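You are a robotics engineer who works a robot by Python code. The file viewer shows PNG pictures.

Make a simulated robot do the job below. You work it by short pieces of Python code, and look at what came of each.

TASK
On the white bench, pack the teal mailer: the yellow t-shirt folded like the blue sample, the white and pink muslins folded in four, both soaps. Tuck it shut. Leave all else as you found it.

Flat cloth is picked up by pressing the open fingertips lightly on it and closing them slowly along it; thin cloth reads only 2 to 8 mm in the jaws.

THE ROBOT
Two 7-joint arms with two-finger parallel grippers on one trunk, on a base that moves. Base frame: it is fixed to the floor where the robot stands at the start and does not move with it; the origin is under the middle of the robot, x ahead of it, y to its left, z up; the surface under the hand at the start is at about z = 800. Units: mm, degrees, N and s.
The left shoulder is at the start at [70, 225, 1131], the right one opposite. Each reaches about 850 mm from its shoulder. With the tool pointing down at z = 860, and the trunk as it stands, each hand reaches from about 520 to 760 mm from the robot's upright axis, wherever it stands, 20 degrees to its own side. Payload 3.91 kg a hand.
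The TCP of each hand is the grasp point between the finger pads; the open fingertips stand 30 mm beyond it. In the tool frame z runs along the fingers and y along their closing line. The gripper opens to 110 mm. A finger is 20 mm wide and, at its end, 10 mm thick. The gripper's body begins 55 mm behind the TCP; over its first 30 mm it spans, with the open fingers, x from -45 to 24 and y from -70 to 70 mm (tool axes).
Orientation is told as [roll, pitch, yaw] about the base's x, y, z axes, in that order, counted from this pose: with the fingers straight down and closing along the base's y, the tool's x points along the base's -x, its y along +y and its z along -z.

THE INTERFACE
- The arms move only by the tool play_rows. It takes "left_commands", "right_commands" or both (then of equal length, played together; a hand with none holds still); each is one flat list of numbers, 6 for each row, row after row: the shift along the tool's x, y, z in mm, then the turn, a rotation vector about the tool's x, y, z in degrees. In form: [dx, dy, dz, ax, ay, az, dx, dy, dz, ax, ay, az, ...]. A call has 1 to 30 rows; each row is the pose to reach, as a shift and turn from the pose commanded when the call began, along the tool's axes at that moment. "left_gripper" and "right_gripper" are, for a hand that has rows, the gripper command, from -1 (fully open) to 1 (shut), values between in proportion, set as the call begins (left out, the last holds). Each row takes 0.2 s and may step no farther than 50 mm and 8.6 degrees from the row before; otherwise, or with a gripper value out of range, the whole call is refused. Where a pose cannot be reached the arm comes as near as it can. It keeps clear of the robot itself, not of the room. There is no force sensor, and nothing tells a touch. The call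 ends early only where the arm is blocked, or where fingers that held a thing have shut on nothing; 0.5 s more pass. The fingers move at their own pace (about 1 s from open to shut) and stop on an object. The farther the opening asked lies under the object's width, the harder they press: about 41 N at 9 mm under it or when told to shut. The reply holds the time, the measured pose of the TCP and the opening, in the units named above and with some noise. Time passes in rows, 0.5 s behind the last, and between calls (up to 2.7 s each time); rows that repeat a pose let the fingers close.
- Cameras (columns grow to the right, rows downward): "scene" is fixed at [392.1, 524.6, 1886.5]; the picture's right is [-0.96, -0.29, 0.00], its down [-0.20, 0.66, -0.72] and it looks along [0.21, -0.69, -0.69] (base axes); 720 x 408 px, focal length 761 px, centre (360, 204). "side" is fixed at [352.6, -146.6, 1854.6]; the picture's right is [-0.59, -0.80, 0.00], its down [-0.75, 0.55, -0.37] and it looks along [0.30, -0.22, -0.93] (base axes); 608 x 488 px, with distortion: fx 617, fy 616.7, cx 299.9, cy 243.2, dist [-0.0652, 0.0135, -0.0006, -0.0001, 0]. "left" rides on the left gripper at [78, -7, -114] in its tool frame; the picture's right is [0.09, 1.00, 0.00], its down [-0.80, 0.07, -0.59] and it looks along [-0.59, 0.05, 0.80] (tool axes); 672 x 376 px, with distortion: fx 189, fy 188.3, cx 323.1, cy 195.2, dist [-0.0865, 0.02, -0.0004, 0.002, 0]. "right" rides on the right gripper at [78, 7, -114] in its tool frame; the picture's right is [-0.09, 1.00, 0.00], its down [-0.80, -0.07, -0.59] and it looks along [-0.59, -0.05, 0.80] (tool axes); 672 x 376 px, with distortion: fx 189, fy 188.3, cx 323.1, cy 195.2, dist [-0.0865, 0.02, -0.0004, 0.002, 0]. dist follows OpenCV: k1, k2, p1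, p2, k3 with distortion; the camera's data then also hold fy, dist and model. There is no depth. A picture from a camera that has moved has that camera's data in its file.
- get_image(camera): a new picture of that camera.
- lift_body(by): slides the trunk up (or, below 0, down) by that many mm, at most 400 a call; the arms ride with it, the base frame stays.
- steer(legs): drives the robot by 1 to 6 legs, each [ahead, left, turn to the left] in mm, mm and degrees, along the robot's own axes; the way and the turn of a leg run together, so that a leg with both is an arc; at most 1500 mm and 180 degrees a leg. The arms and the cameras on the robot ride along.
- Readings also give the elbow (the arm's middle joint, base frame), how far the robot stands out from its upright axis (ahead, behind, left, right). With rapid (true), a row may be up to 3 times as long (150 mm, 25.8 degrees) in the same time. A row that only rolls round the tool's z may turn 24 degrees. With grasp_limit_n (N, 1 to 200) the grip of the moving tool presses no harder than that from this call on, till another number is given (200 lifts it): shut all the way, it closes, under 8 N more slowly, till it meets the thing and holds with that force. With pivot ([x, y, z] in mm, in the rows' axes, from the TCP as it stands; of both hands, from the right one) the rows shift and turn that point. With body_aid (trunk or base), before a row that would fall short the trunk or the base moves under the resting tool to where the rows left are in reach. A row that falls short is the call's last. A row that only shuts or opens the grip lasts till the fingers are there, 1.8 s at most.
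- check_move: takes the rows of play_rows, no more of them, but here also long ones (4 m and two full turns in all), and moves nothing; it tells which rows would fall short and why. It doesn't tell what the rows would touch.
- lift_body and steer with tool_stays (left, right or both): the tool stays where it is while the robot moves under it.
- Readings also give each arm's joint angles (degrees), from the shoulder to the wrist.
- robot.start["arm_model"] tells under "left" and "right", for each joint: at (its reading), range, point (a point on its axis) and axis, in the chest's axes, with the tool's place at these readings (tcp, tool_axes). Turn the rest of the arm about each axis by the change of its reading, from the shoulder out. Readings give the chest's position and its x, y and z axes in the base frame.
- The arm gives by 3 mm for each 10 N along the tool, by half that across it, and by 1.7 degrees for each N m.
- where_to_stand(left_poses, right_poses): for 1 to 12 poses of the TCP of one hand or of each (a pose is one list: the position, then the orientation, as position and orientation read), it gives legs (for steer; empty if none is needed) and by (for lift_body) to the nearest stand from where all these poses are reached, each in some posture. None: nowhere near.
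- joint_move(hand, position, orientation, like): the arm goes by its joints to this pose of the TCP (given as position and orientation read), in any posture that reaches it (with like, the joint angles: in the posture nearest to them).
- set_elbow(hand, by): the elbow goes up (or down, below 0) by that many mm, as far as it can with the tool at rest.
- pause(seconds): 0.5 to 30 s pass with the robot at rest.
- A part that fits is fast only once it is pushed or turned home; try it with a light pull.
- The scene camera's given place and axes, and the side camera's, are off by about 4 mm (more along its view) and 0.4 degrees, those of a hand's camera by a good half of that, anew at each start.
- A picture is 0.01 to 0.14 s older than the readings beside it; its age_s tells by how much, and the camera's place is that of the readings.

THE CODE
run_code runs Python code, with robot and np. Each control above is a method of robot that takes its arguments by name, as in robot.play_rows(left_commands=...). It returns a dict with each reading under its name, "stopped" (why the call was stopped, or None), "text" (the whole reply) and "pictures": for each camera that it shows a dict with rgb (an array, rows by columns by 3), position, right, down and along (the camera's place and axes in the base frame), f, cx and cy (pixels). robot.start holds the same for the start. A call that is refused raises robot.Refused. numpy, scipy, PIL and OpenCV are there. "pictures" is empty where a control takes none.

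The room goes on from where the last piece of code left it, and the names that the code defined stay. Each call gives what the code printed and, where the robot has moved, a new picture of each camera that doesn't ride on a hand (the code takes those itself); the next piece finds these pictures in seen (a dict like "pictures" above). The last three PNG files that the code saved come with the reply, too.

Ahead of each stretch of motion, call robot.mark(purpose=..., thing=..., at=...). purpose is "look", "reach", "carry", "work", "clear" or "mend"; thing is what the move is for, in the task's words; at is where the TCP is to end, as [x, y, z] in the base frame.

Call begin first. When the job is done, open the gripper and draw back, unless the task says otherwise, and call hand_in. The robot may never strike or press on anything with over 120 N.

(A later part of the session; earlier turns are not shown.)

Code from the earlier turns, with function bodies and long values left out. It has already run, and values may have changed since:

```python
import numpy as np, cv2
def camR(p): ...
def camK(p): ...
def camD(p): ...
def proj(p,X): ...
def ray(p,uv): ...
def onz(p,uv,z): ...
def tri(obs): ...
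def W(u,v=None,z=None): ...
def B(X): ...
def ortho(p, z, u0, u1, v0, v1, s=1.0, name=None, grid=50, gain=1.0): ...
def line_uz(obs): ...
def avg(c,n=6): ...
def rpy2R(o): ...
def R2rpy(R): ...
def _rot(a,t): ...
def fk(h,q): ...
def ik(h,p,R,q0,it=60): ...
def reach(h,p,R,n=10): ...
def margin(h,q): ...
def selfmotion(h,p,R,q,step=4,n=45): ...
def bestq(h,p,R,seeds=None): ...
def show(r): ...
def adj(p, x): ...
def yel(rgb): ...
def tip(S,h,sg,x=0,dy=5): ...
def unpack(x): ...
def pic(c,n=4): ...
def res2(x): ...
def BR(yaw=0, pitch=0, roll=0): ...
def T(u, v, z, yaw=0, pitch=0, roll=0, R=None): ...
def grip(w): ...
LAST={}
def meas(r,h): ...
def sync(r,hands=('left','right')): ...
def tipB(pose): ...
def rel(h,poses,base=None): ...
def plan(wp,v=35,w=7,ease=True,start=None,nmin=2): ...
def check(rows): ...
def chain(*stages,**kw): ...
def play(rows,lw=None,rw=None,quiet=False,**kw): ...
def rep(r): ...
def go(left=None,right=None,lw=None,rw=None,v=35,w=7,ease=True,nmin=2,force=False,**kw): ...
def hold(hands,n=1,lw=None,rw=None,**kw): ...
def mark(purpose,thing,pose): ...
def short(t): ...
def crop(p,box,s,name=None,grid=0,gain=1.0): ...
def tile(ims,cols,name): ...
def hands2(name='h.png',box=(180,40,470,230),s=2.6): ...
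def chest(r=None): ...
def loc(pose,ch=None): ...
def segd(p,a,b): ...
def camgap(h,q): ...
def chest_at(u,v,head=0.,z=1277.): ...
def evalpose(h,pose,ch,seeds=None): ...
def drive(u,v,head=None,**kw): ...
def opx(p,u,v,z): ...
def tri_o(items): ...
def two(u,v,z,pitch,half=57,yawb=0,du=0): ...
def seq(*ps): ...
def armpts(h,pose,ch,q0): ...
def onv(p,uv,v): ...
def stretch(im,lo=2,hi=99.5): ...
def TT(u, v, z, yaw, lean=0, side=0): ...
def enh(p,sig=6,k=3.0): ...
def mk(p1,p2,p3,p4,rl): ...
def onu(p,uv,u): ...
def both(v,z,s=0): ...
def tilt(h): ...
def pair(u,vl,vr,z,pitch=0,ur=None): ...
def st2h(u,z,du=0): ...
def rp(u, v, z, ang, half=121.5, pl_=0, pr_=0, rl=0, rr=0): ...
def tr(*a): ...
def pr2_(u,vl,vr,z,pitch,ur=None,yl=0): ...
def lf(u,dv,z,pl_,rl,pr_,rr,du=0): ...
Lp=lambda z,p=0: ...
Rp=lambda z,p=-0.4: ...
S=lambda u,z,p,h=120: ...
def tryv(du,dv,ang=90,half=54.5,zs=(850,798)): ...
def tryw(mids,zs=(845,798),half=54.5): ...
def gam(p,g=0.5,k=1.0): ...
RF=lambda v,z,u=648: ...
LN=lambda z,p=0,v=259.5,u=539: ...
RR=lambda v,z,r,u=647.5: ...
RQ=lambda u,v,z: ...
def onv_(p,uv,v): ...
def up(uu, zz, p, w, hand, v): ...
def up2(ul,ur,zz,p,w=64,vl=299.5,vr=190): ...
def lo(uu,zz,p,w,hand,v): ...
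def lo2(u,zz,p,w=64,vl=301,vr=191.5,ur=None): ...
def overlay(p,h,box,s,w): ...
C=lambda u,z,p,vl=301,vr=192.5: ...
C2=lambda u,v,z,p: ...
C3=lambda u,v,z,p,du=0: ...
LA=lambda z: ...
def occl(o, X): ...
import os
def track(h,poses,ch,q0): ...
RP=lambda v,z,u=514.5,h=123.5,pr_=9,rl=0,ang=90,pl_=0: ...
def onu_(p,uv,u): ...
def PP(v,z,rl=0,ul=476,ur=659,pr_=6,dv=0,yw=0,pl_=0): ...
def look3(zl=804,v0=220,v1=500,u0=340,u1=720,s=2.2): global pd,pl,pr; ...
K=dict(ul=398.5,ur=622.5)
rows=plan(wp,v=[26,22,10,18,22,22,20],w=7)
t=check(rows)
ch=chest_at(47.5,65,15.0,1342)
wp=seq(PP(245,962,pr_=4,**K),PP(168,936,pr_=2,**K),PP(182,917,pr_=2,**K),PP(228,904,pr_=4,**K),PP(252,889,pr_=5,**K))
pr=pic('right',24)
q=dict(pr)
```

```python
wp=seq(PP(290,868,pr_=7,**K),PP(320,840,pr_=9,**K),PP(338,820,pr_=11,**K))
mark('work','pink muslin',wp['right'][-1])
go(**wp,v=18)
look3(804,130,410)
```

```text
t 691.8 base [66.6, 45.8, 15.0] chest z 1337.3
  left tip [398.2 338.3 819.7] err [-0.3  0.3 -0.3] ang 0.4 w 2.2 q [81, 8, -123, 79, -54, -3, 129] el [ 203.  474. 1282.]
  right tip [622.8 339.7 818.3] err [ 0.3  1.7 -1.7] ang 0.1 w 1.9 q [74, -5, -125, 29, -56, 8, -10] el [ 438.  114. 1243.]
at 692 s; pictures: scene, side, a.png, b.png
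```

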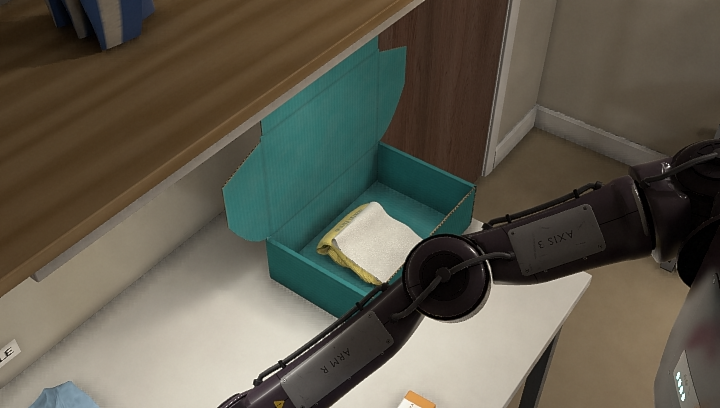

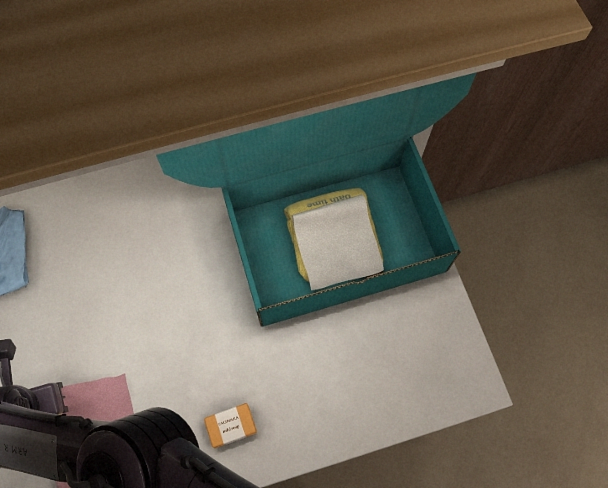

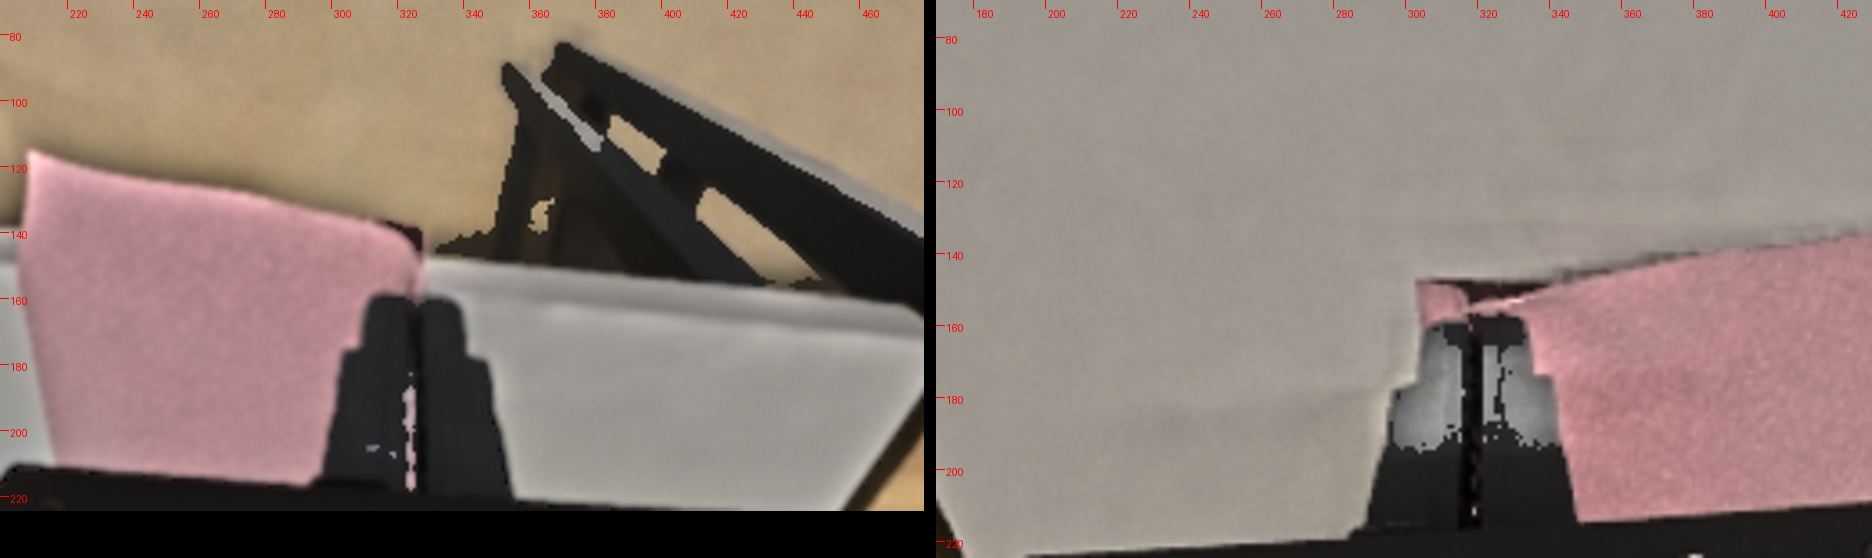

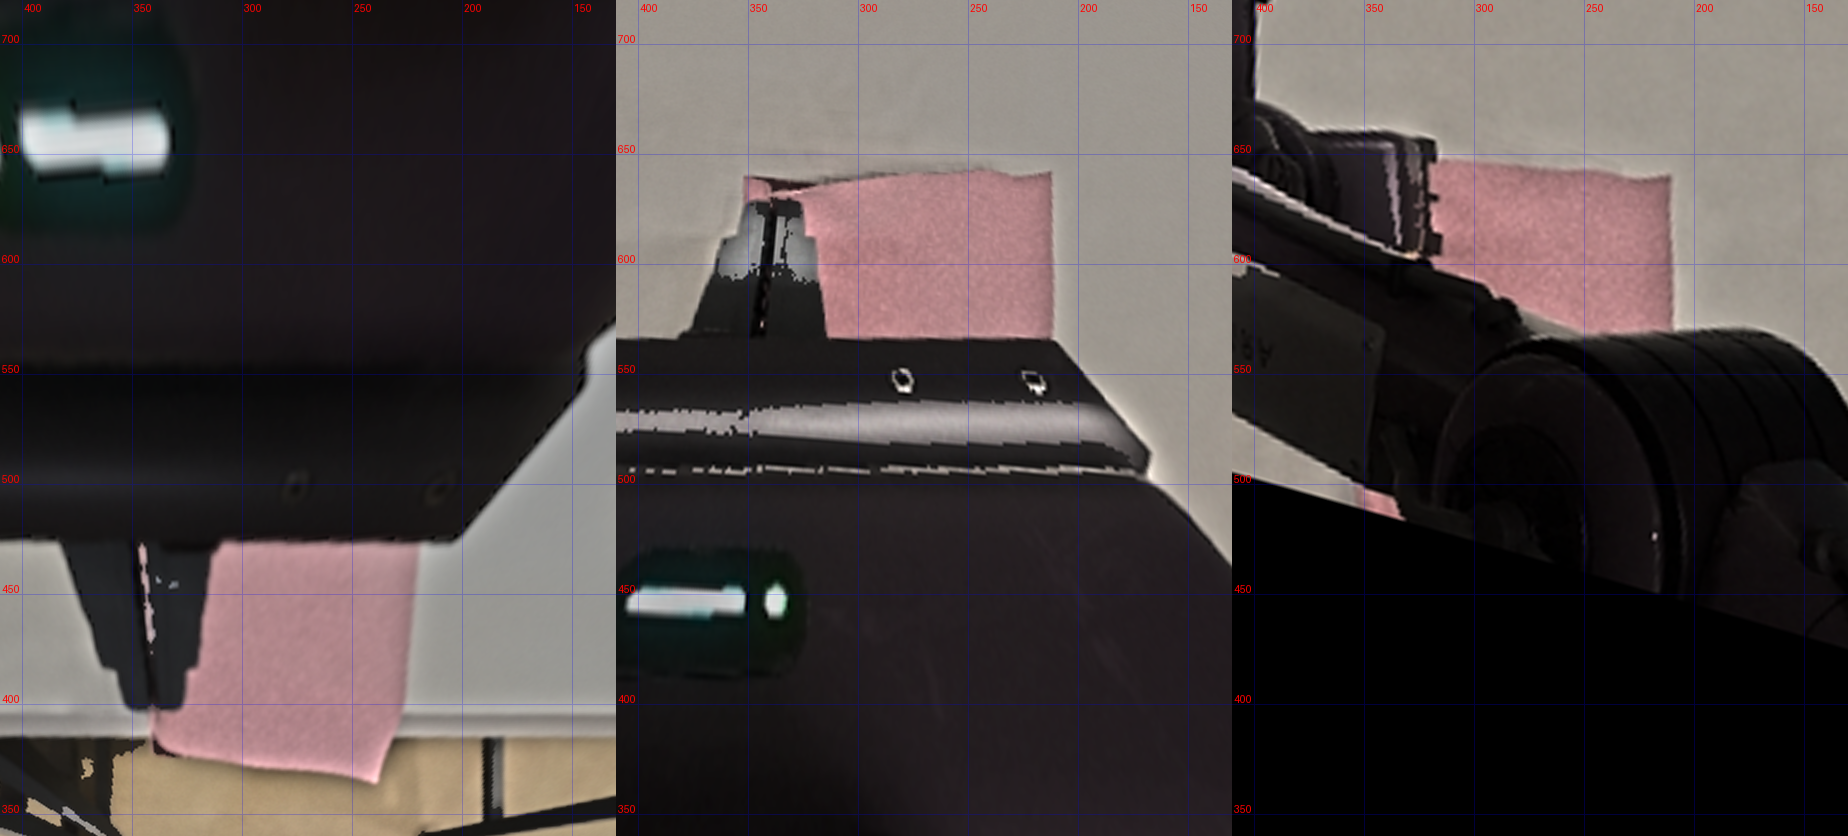

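```python
L=T(399.5,339,814,yaw=3); R=T(622.5,356,815,yaw=183,pitch=14)
mark('work','pink muslin',R)
go(left=[L],right=[R],v=10)
look3(804,150,430)
```

```text
t 693.3 base [66.6, 45.8, 15.0] chest z 1337.3
  left tip [399.5 339.6 814.5] err [0.  0.6 0.5] ang 0.4 w 2.2 q [80, 7, -123, 77, -55, -3, 130] el [ 203.  473. 1276.]
  right tip [622.6 358.9 812.9] err [ 0.1  2.9 -2.1] ang 0.4 w 1.9 q [69, -14, -133, 14, -54, 14, -12] el [ 396.  140. 1222.]
at 693 s; pictures: scene, side, a.png, b.png
```

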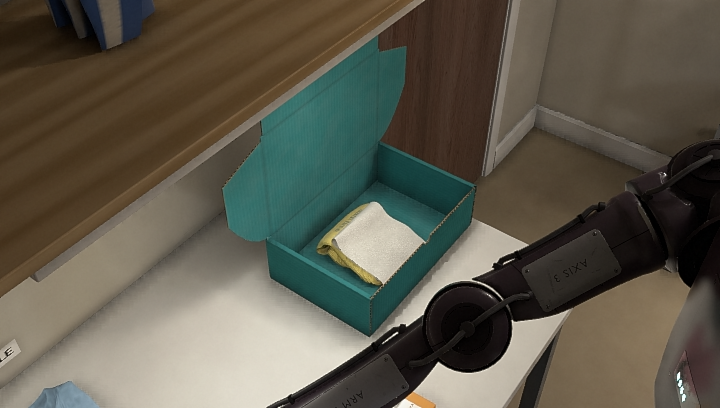

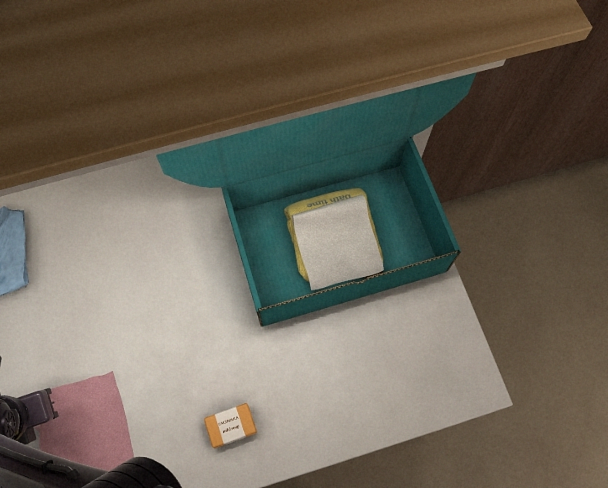

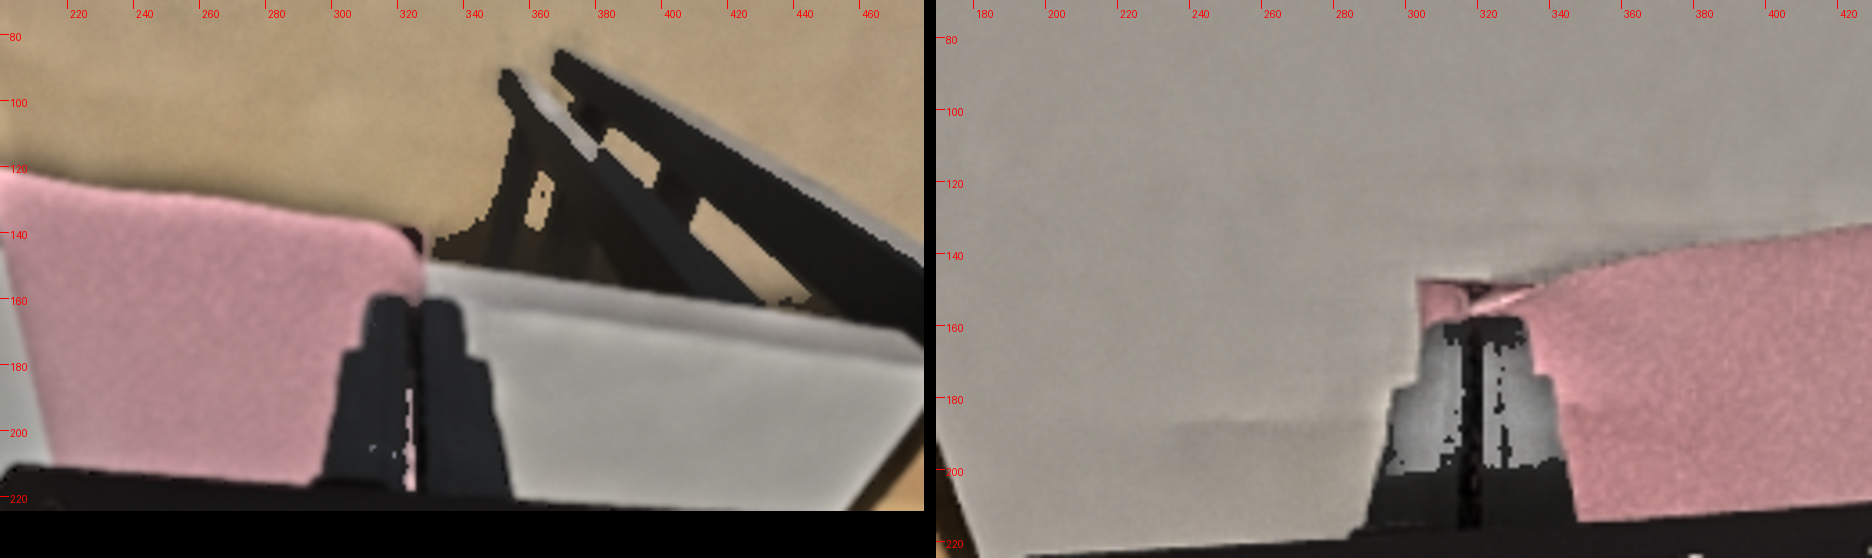

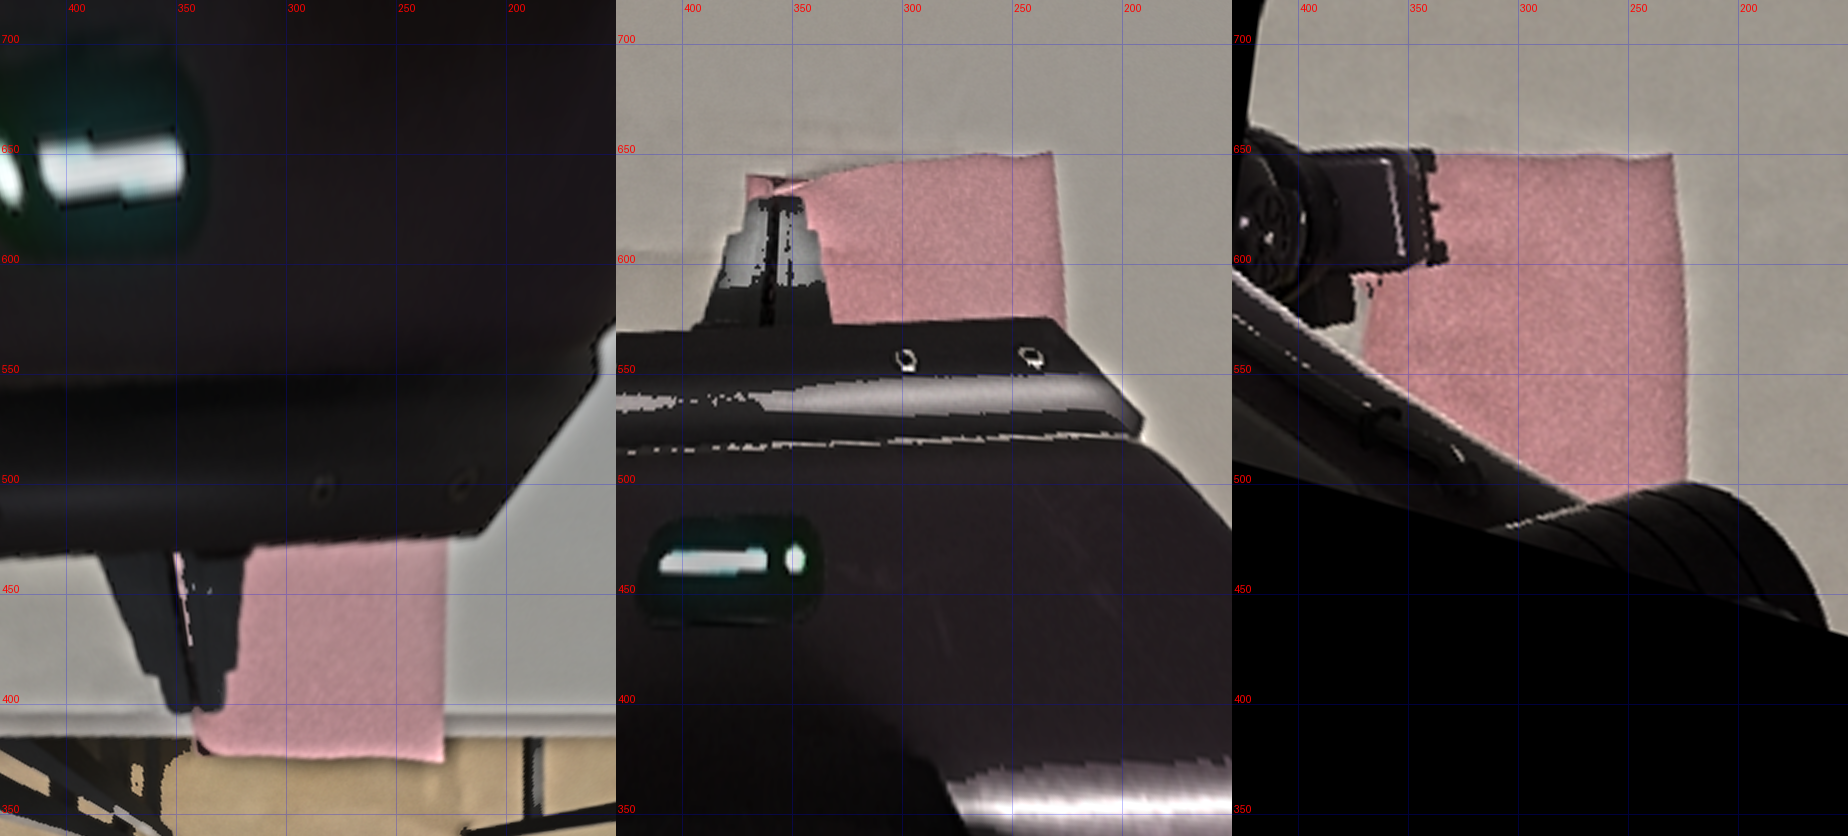

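```python
L=T(392,335,880,yaw=-5,pitch=3); R=T(600,330,885,yaw=172,pitch=14)
mark('clear','pink muslin',R)
hold(['left','right'],2,lw=64,rw=64,quiet=True)
go(left=[T(399,339,848,yaw=2),L],right=[T(620,355,850,yaw=182,pitch=14),R],v=24)
look3(804,150,430)
```

```text
t 696.4 base [66.6, 45.8, 15.0] chest z 1338.2
  left tip [392.3 335.4 879.5] err [ 0.3  0.4 -0.5] ang 0.1 w 63.9 q [88, 13, -119, 92, -58, -5, 128] el [ 187.  498. 1318.]
  right tip [599.2 330.3 884.3] err [-0.8  0.3 -0.7] ang 0.1 w 63.8 q [79, 9, -106, 55, -67, -13, 1] el [ 486.   63. 1277.]
at 696 s; pictures: scene, side, a.png, b.png
```

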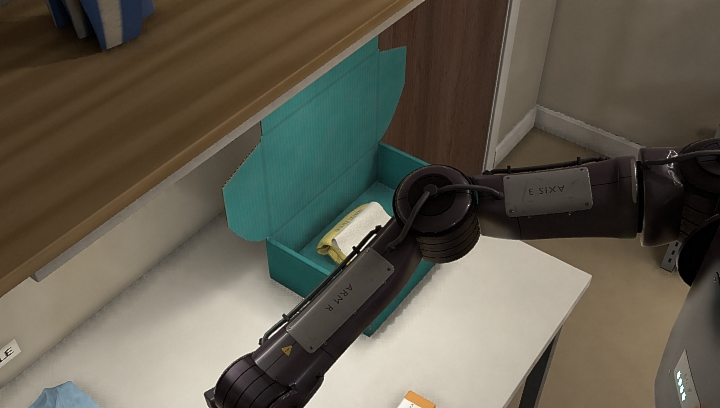

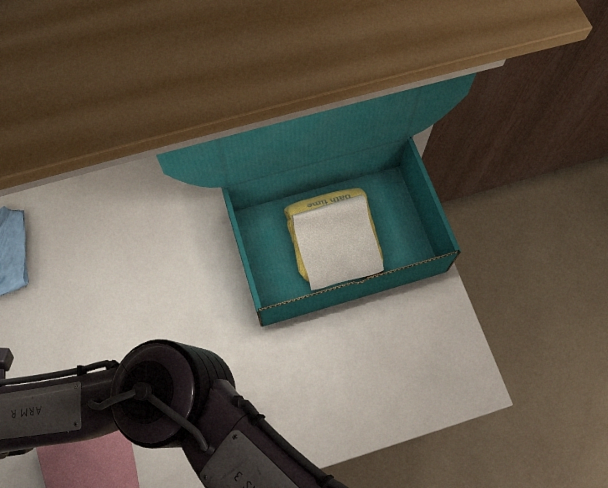

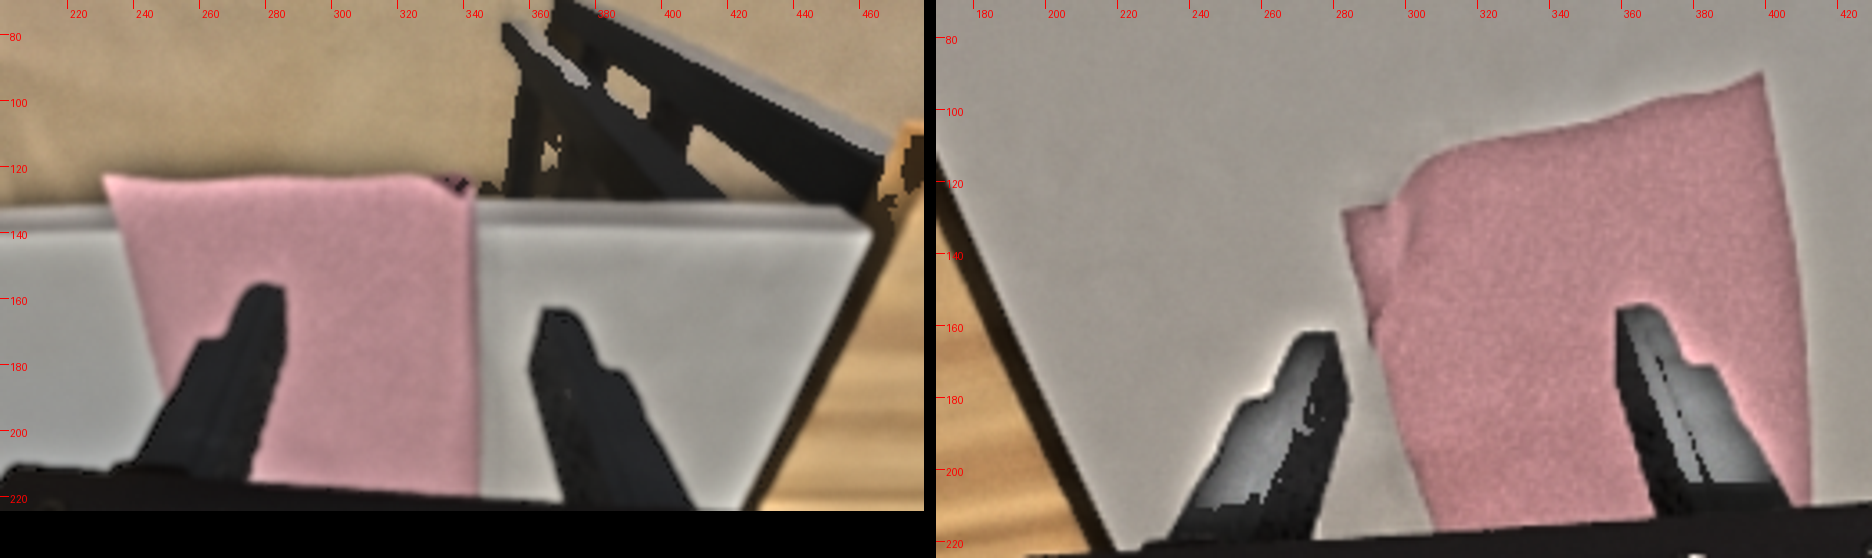

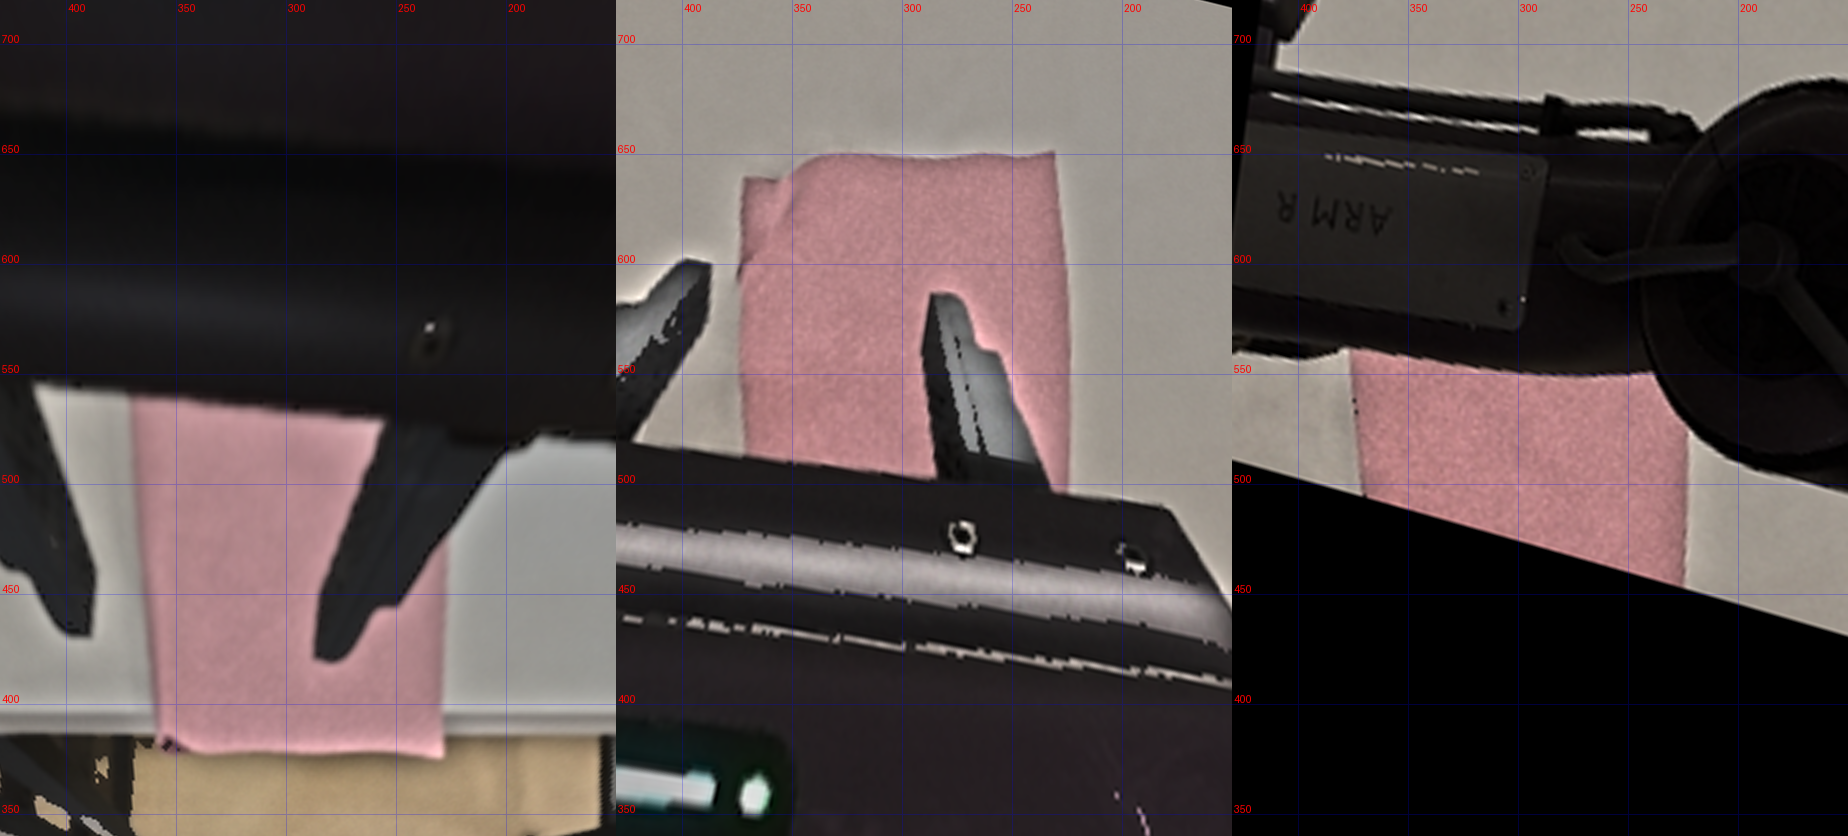

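```python
for z in (768,802):
    P=lo2(395,z,64,vl=349,vr=240); print([tipB(P[h]).round(1) for h in P])
import json,glob
fs=sorted(glob.glob('pics/*.json'),key=os.path.getmtime); print(len(fs),fs[-3:]); print(json.load(open(fs[-1])))
```

```text
[array([409. , 349. , 796.8]), array([409. , 240. , 796.8])]
[array([409. , 349. , 830.8]), array([409. , 240. , 830.8])]
5457 ['pics/2072_left.json', 'pics/4677_right.json', 'pics/2528_side.json']
{'position': [352.6, -146.6, 1854.6], 'right': [-0.5935, -0.8048, 0.0], 'down': [-0.7482, 0.5518, -0.3685], 'along': [0.2966, -0.2187, -0.9296], 'f': 617.0, 'cx': 299.9, 'cy': 243.2, 'fy': 616.7, 'dist': [-0.0652, 0.0135, -0.0006, -0.0001, 0], 'model': 'radial', 'age_s': 0.033}
at 696 s; pictures: none, as the robot has not moved
```

```python
mark('reach','pink muslin',T(398,240,806,yaw=90,pitch=64))
r=drive(20,294.5,-19.5)
wp=seq({'left':T(430,362,895,yaw=-68,pitch=22),'right':T(500,200,900,yaw=110,pitch=26)},
       {'left':T(375,353,868,yaw=-90,pitch=48),'right':T(385,228,870,yaw=90,pitch=48)},
       pair(352,349,240,825,64), lo2(356,788,64,w=52,vl=349,vr=240))
rows=plan(wp,v=32,w=7.5); print(len(rows['left']),check(rows))
pd=pic('side',6); ortho(enh(pd,6,1.5),804,430,720,150,430,3,'a.png',grid=50)
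```

```text
base uv [ 14.9 292.2] heading -19.2
t 698.9 base [111.6, 270.5, -19.2] chest z 1340.6
  left tip [457.  321.8 879.6] err [0. 0. 0.] ang 0.0 w 63.9 q [88, 13, -120, 92, -58, -5, 128] el [ 381.  571. 1320.]
  right tip [624.8 199.4 884. ] err [0. 0. 0.] ang 0.0 w 63.8 q [79, 8, -107, 55, -67, -13, 1] el [ 380.   44. 1278.]
15 every row is in reach
at 699 s; pictures: scene, side, a.png
```

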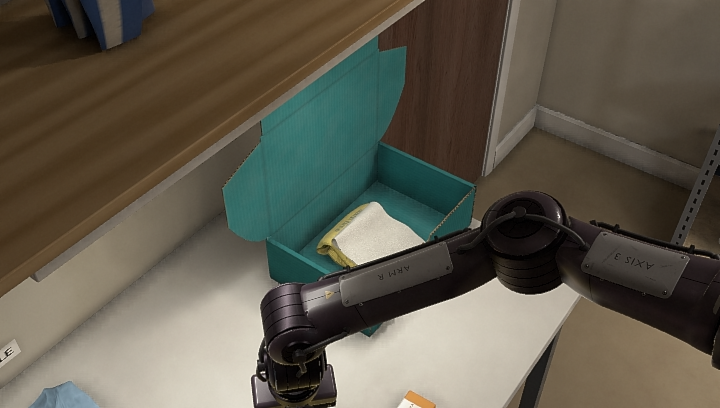

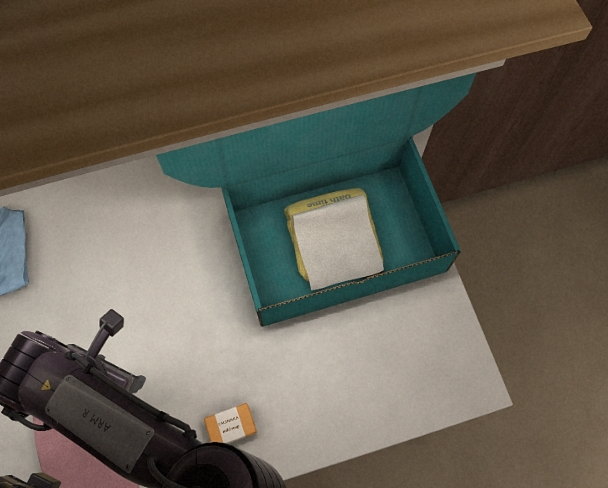

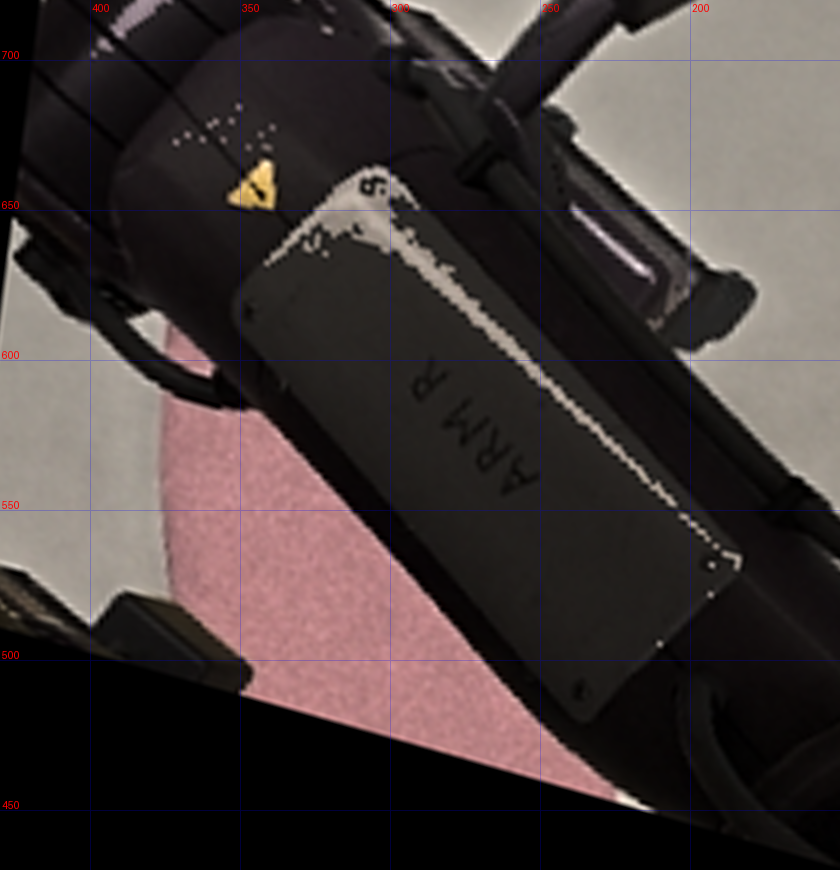

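```python
mark('reach','pink muslin',rows['right'][-1])
play(rows,lw=52,rw=52,grasp_limit_n=200)
pl=pic('left',12); pr=pic('right',12)
tile([crop(pl,(240,60,470,230),4,grid=20,gain=1.15),crop(pr,(180,60,410,230),4,grid=20,gain=1.15)],2,'a.png')
tile([ortho(enh(q,6,1.5),803,350,560,200,400,4.4,grid=20) for q in (pl,pr)],2,'b.png')
```

```text
t 703.7 base [111.6, 270.6, -19.2] chest z 1340.8
  left tip [367.3 348.7 811.3] err [-0.1 -0.3 -0.1] ang 0.2 w 52.0 q [51, 4, -135, 90, -64, -103, 109] el [ 312.  525. 1142.]
  right tip [368.8 240.  811.4] err [1.4 0.  0.1] ang 0.2 w 51.7 q [60, 1, -148, 95, -21, -100, 79] el [ 337.   74. 1174.]
at 704 s; pictures: scene, side, a.png, b.png
```

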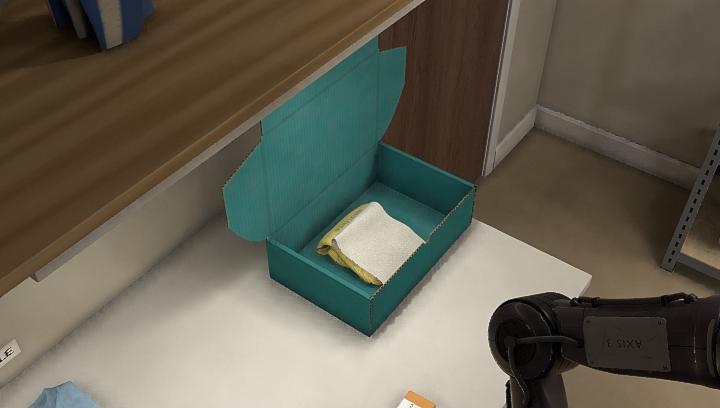

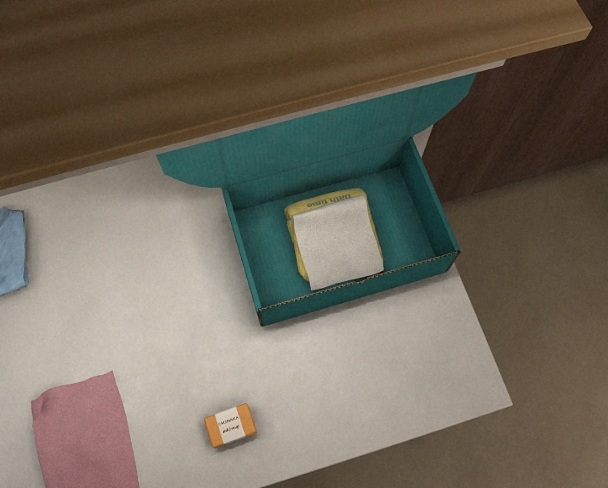

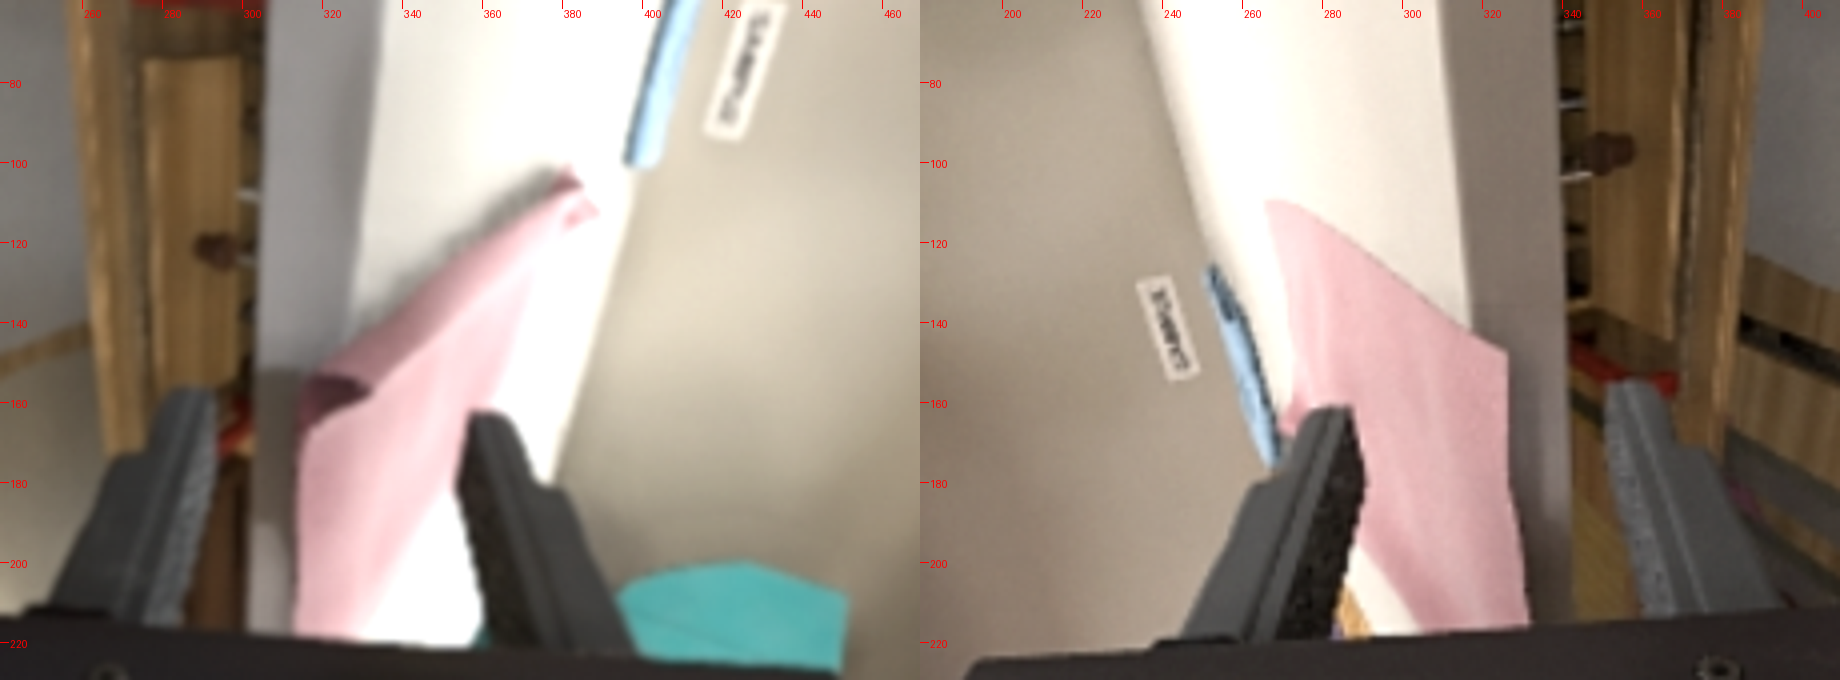

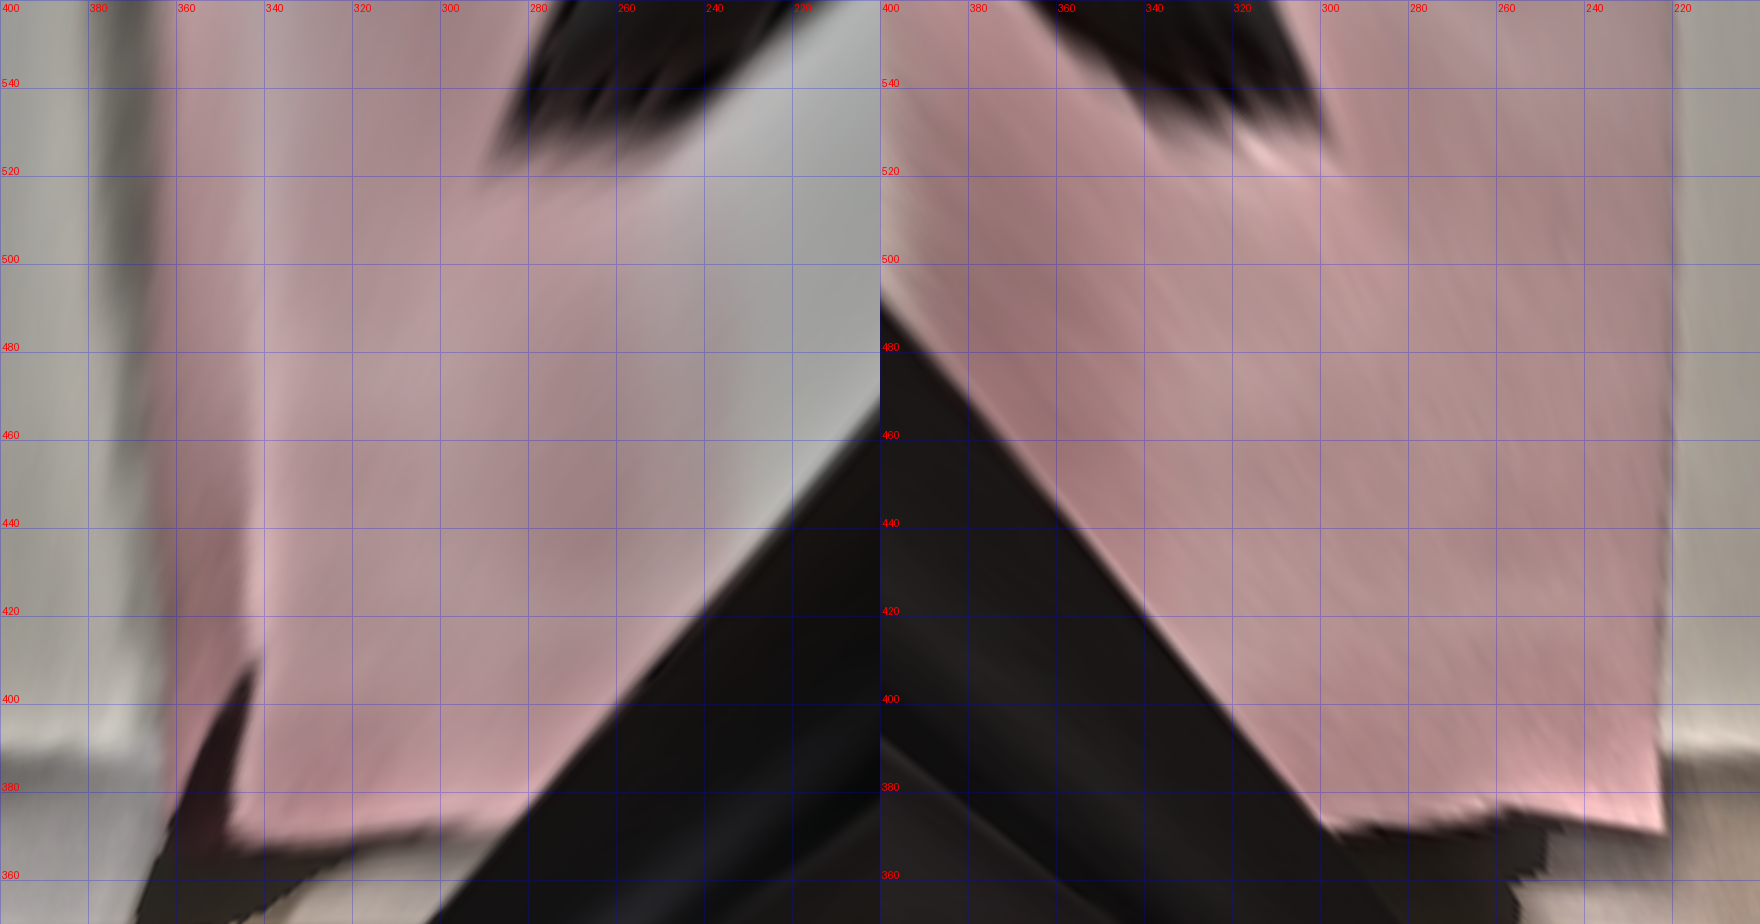

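```python
pr=pic('right',40); pl=pic('left',30); pd=pic('side',20)
q=dict(pr); g=pr['rgb'].astype(float); q['rgb']=np.clip((g-np.array([130,100,105]))*2.6,0,255).astype(np.uint8)
tile([crop(q,(255,100,350,222),7.5,grid=10),crop(enh(pr,4,5),(255,100,350,222),7.5,grid=10)],2,'a.png')
ortho(enh(pd,10,5),804,430,680,190,400,3.6,'b.png',grid=50)
```

```text
at 704 s; pictures: a.png, b.png
```

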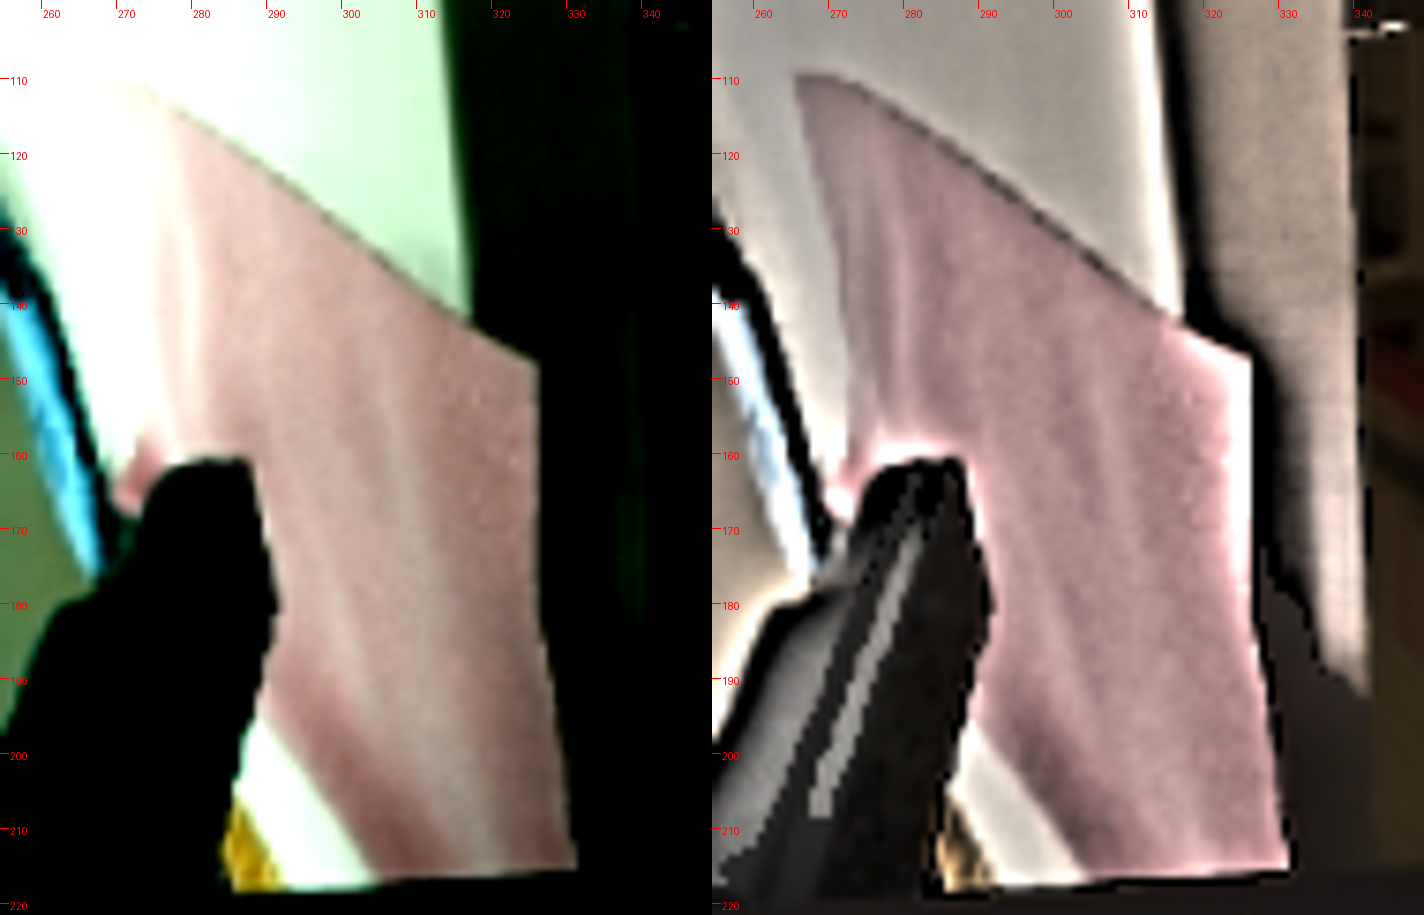

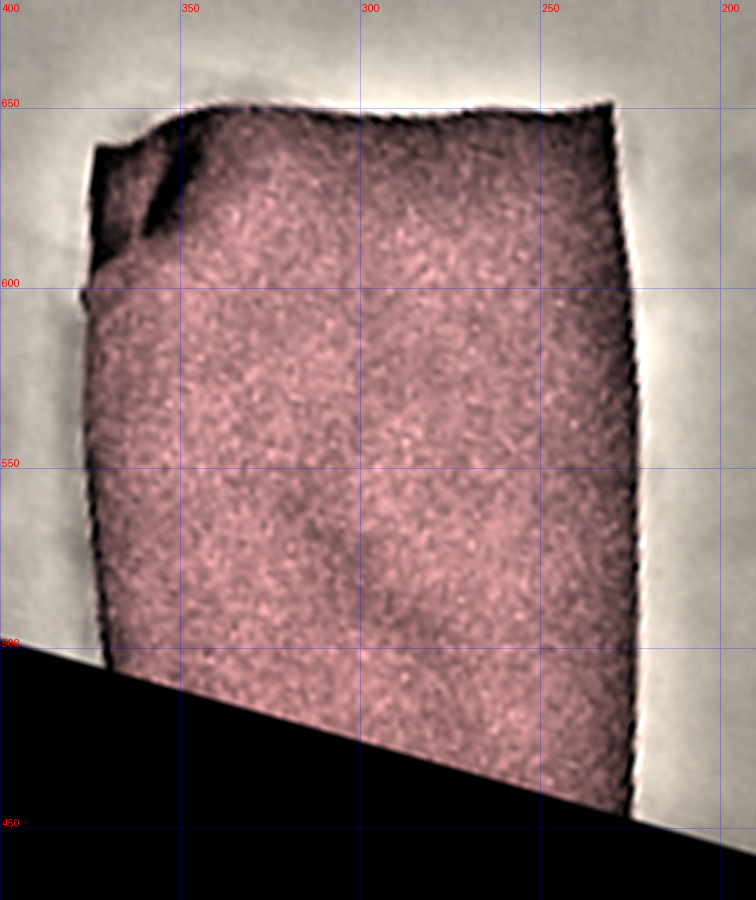

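```python
V=dict(vl=352,vr=243)
G=pair(398,352,243,806,64)
mark('reach','pink muslin',G['right'])
go(**seq(lo2(370,777,64,w=52,**V),lo2(390,780,64,w=52,**V)),v=14,quiet=True)
rows=plan(seq(G),v=5,nmin=4); 
for h in rows: rows[h]+= [rows[h][-1]]*8
play(rows,lw=0,rw=0,grasp_limit_n=22)
pl=pic('left',10); pr=pic('right',10)
tile([crop(pl,(240,60,470,230),4,grid=20,gain=1.05),crop(pr,(180,60,410,230),4,grid=20,gain=1.05)],2,'a.png')
```

```text
t 709.7 base [111.6, 270.6, -19.2] chest z 1340.8
  left tip [398.3 351.8 806.2] err [ 0.3 -0.2  0.2] ang 0.2 w 13.8 q [56, 0, -140, 87, -62, -96, 112] el [ 326.  508. 1161.]
  right tip [398.9 242.8 806.1] err [ 0.9 -0.2  0.1] ang 0.2 w 2.2 q [62, 0, -147, 92, -23, -95, 81] el [ 343.   77. 1183.]
at 710 s; pictures: scene, side, a.png
```

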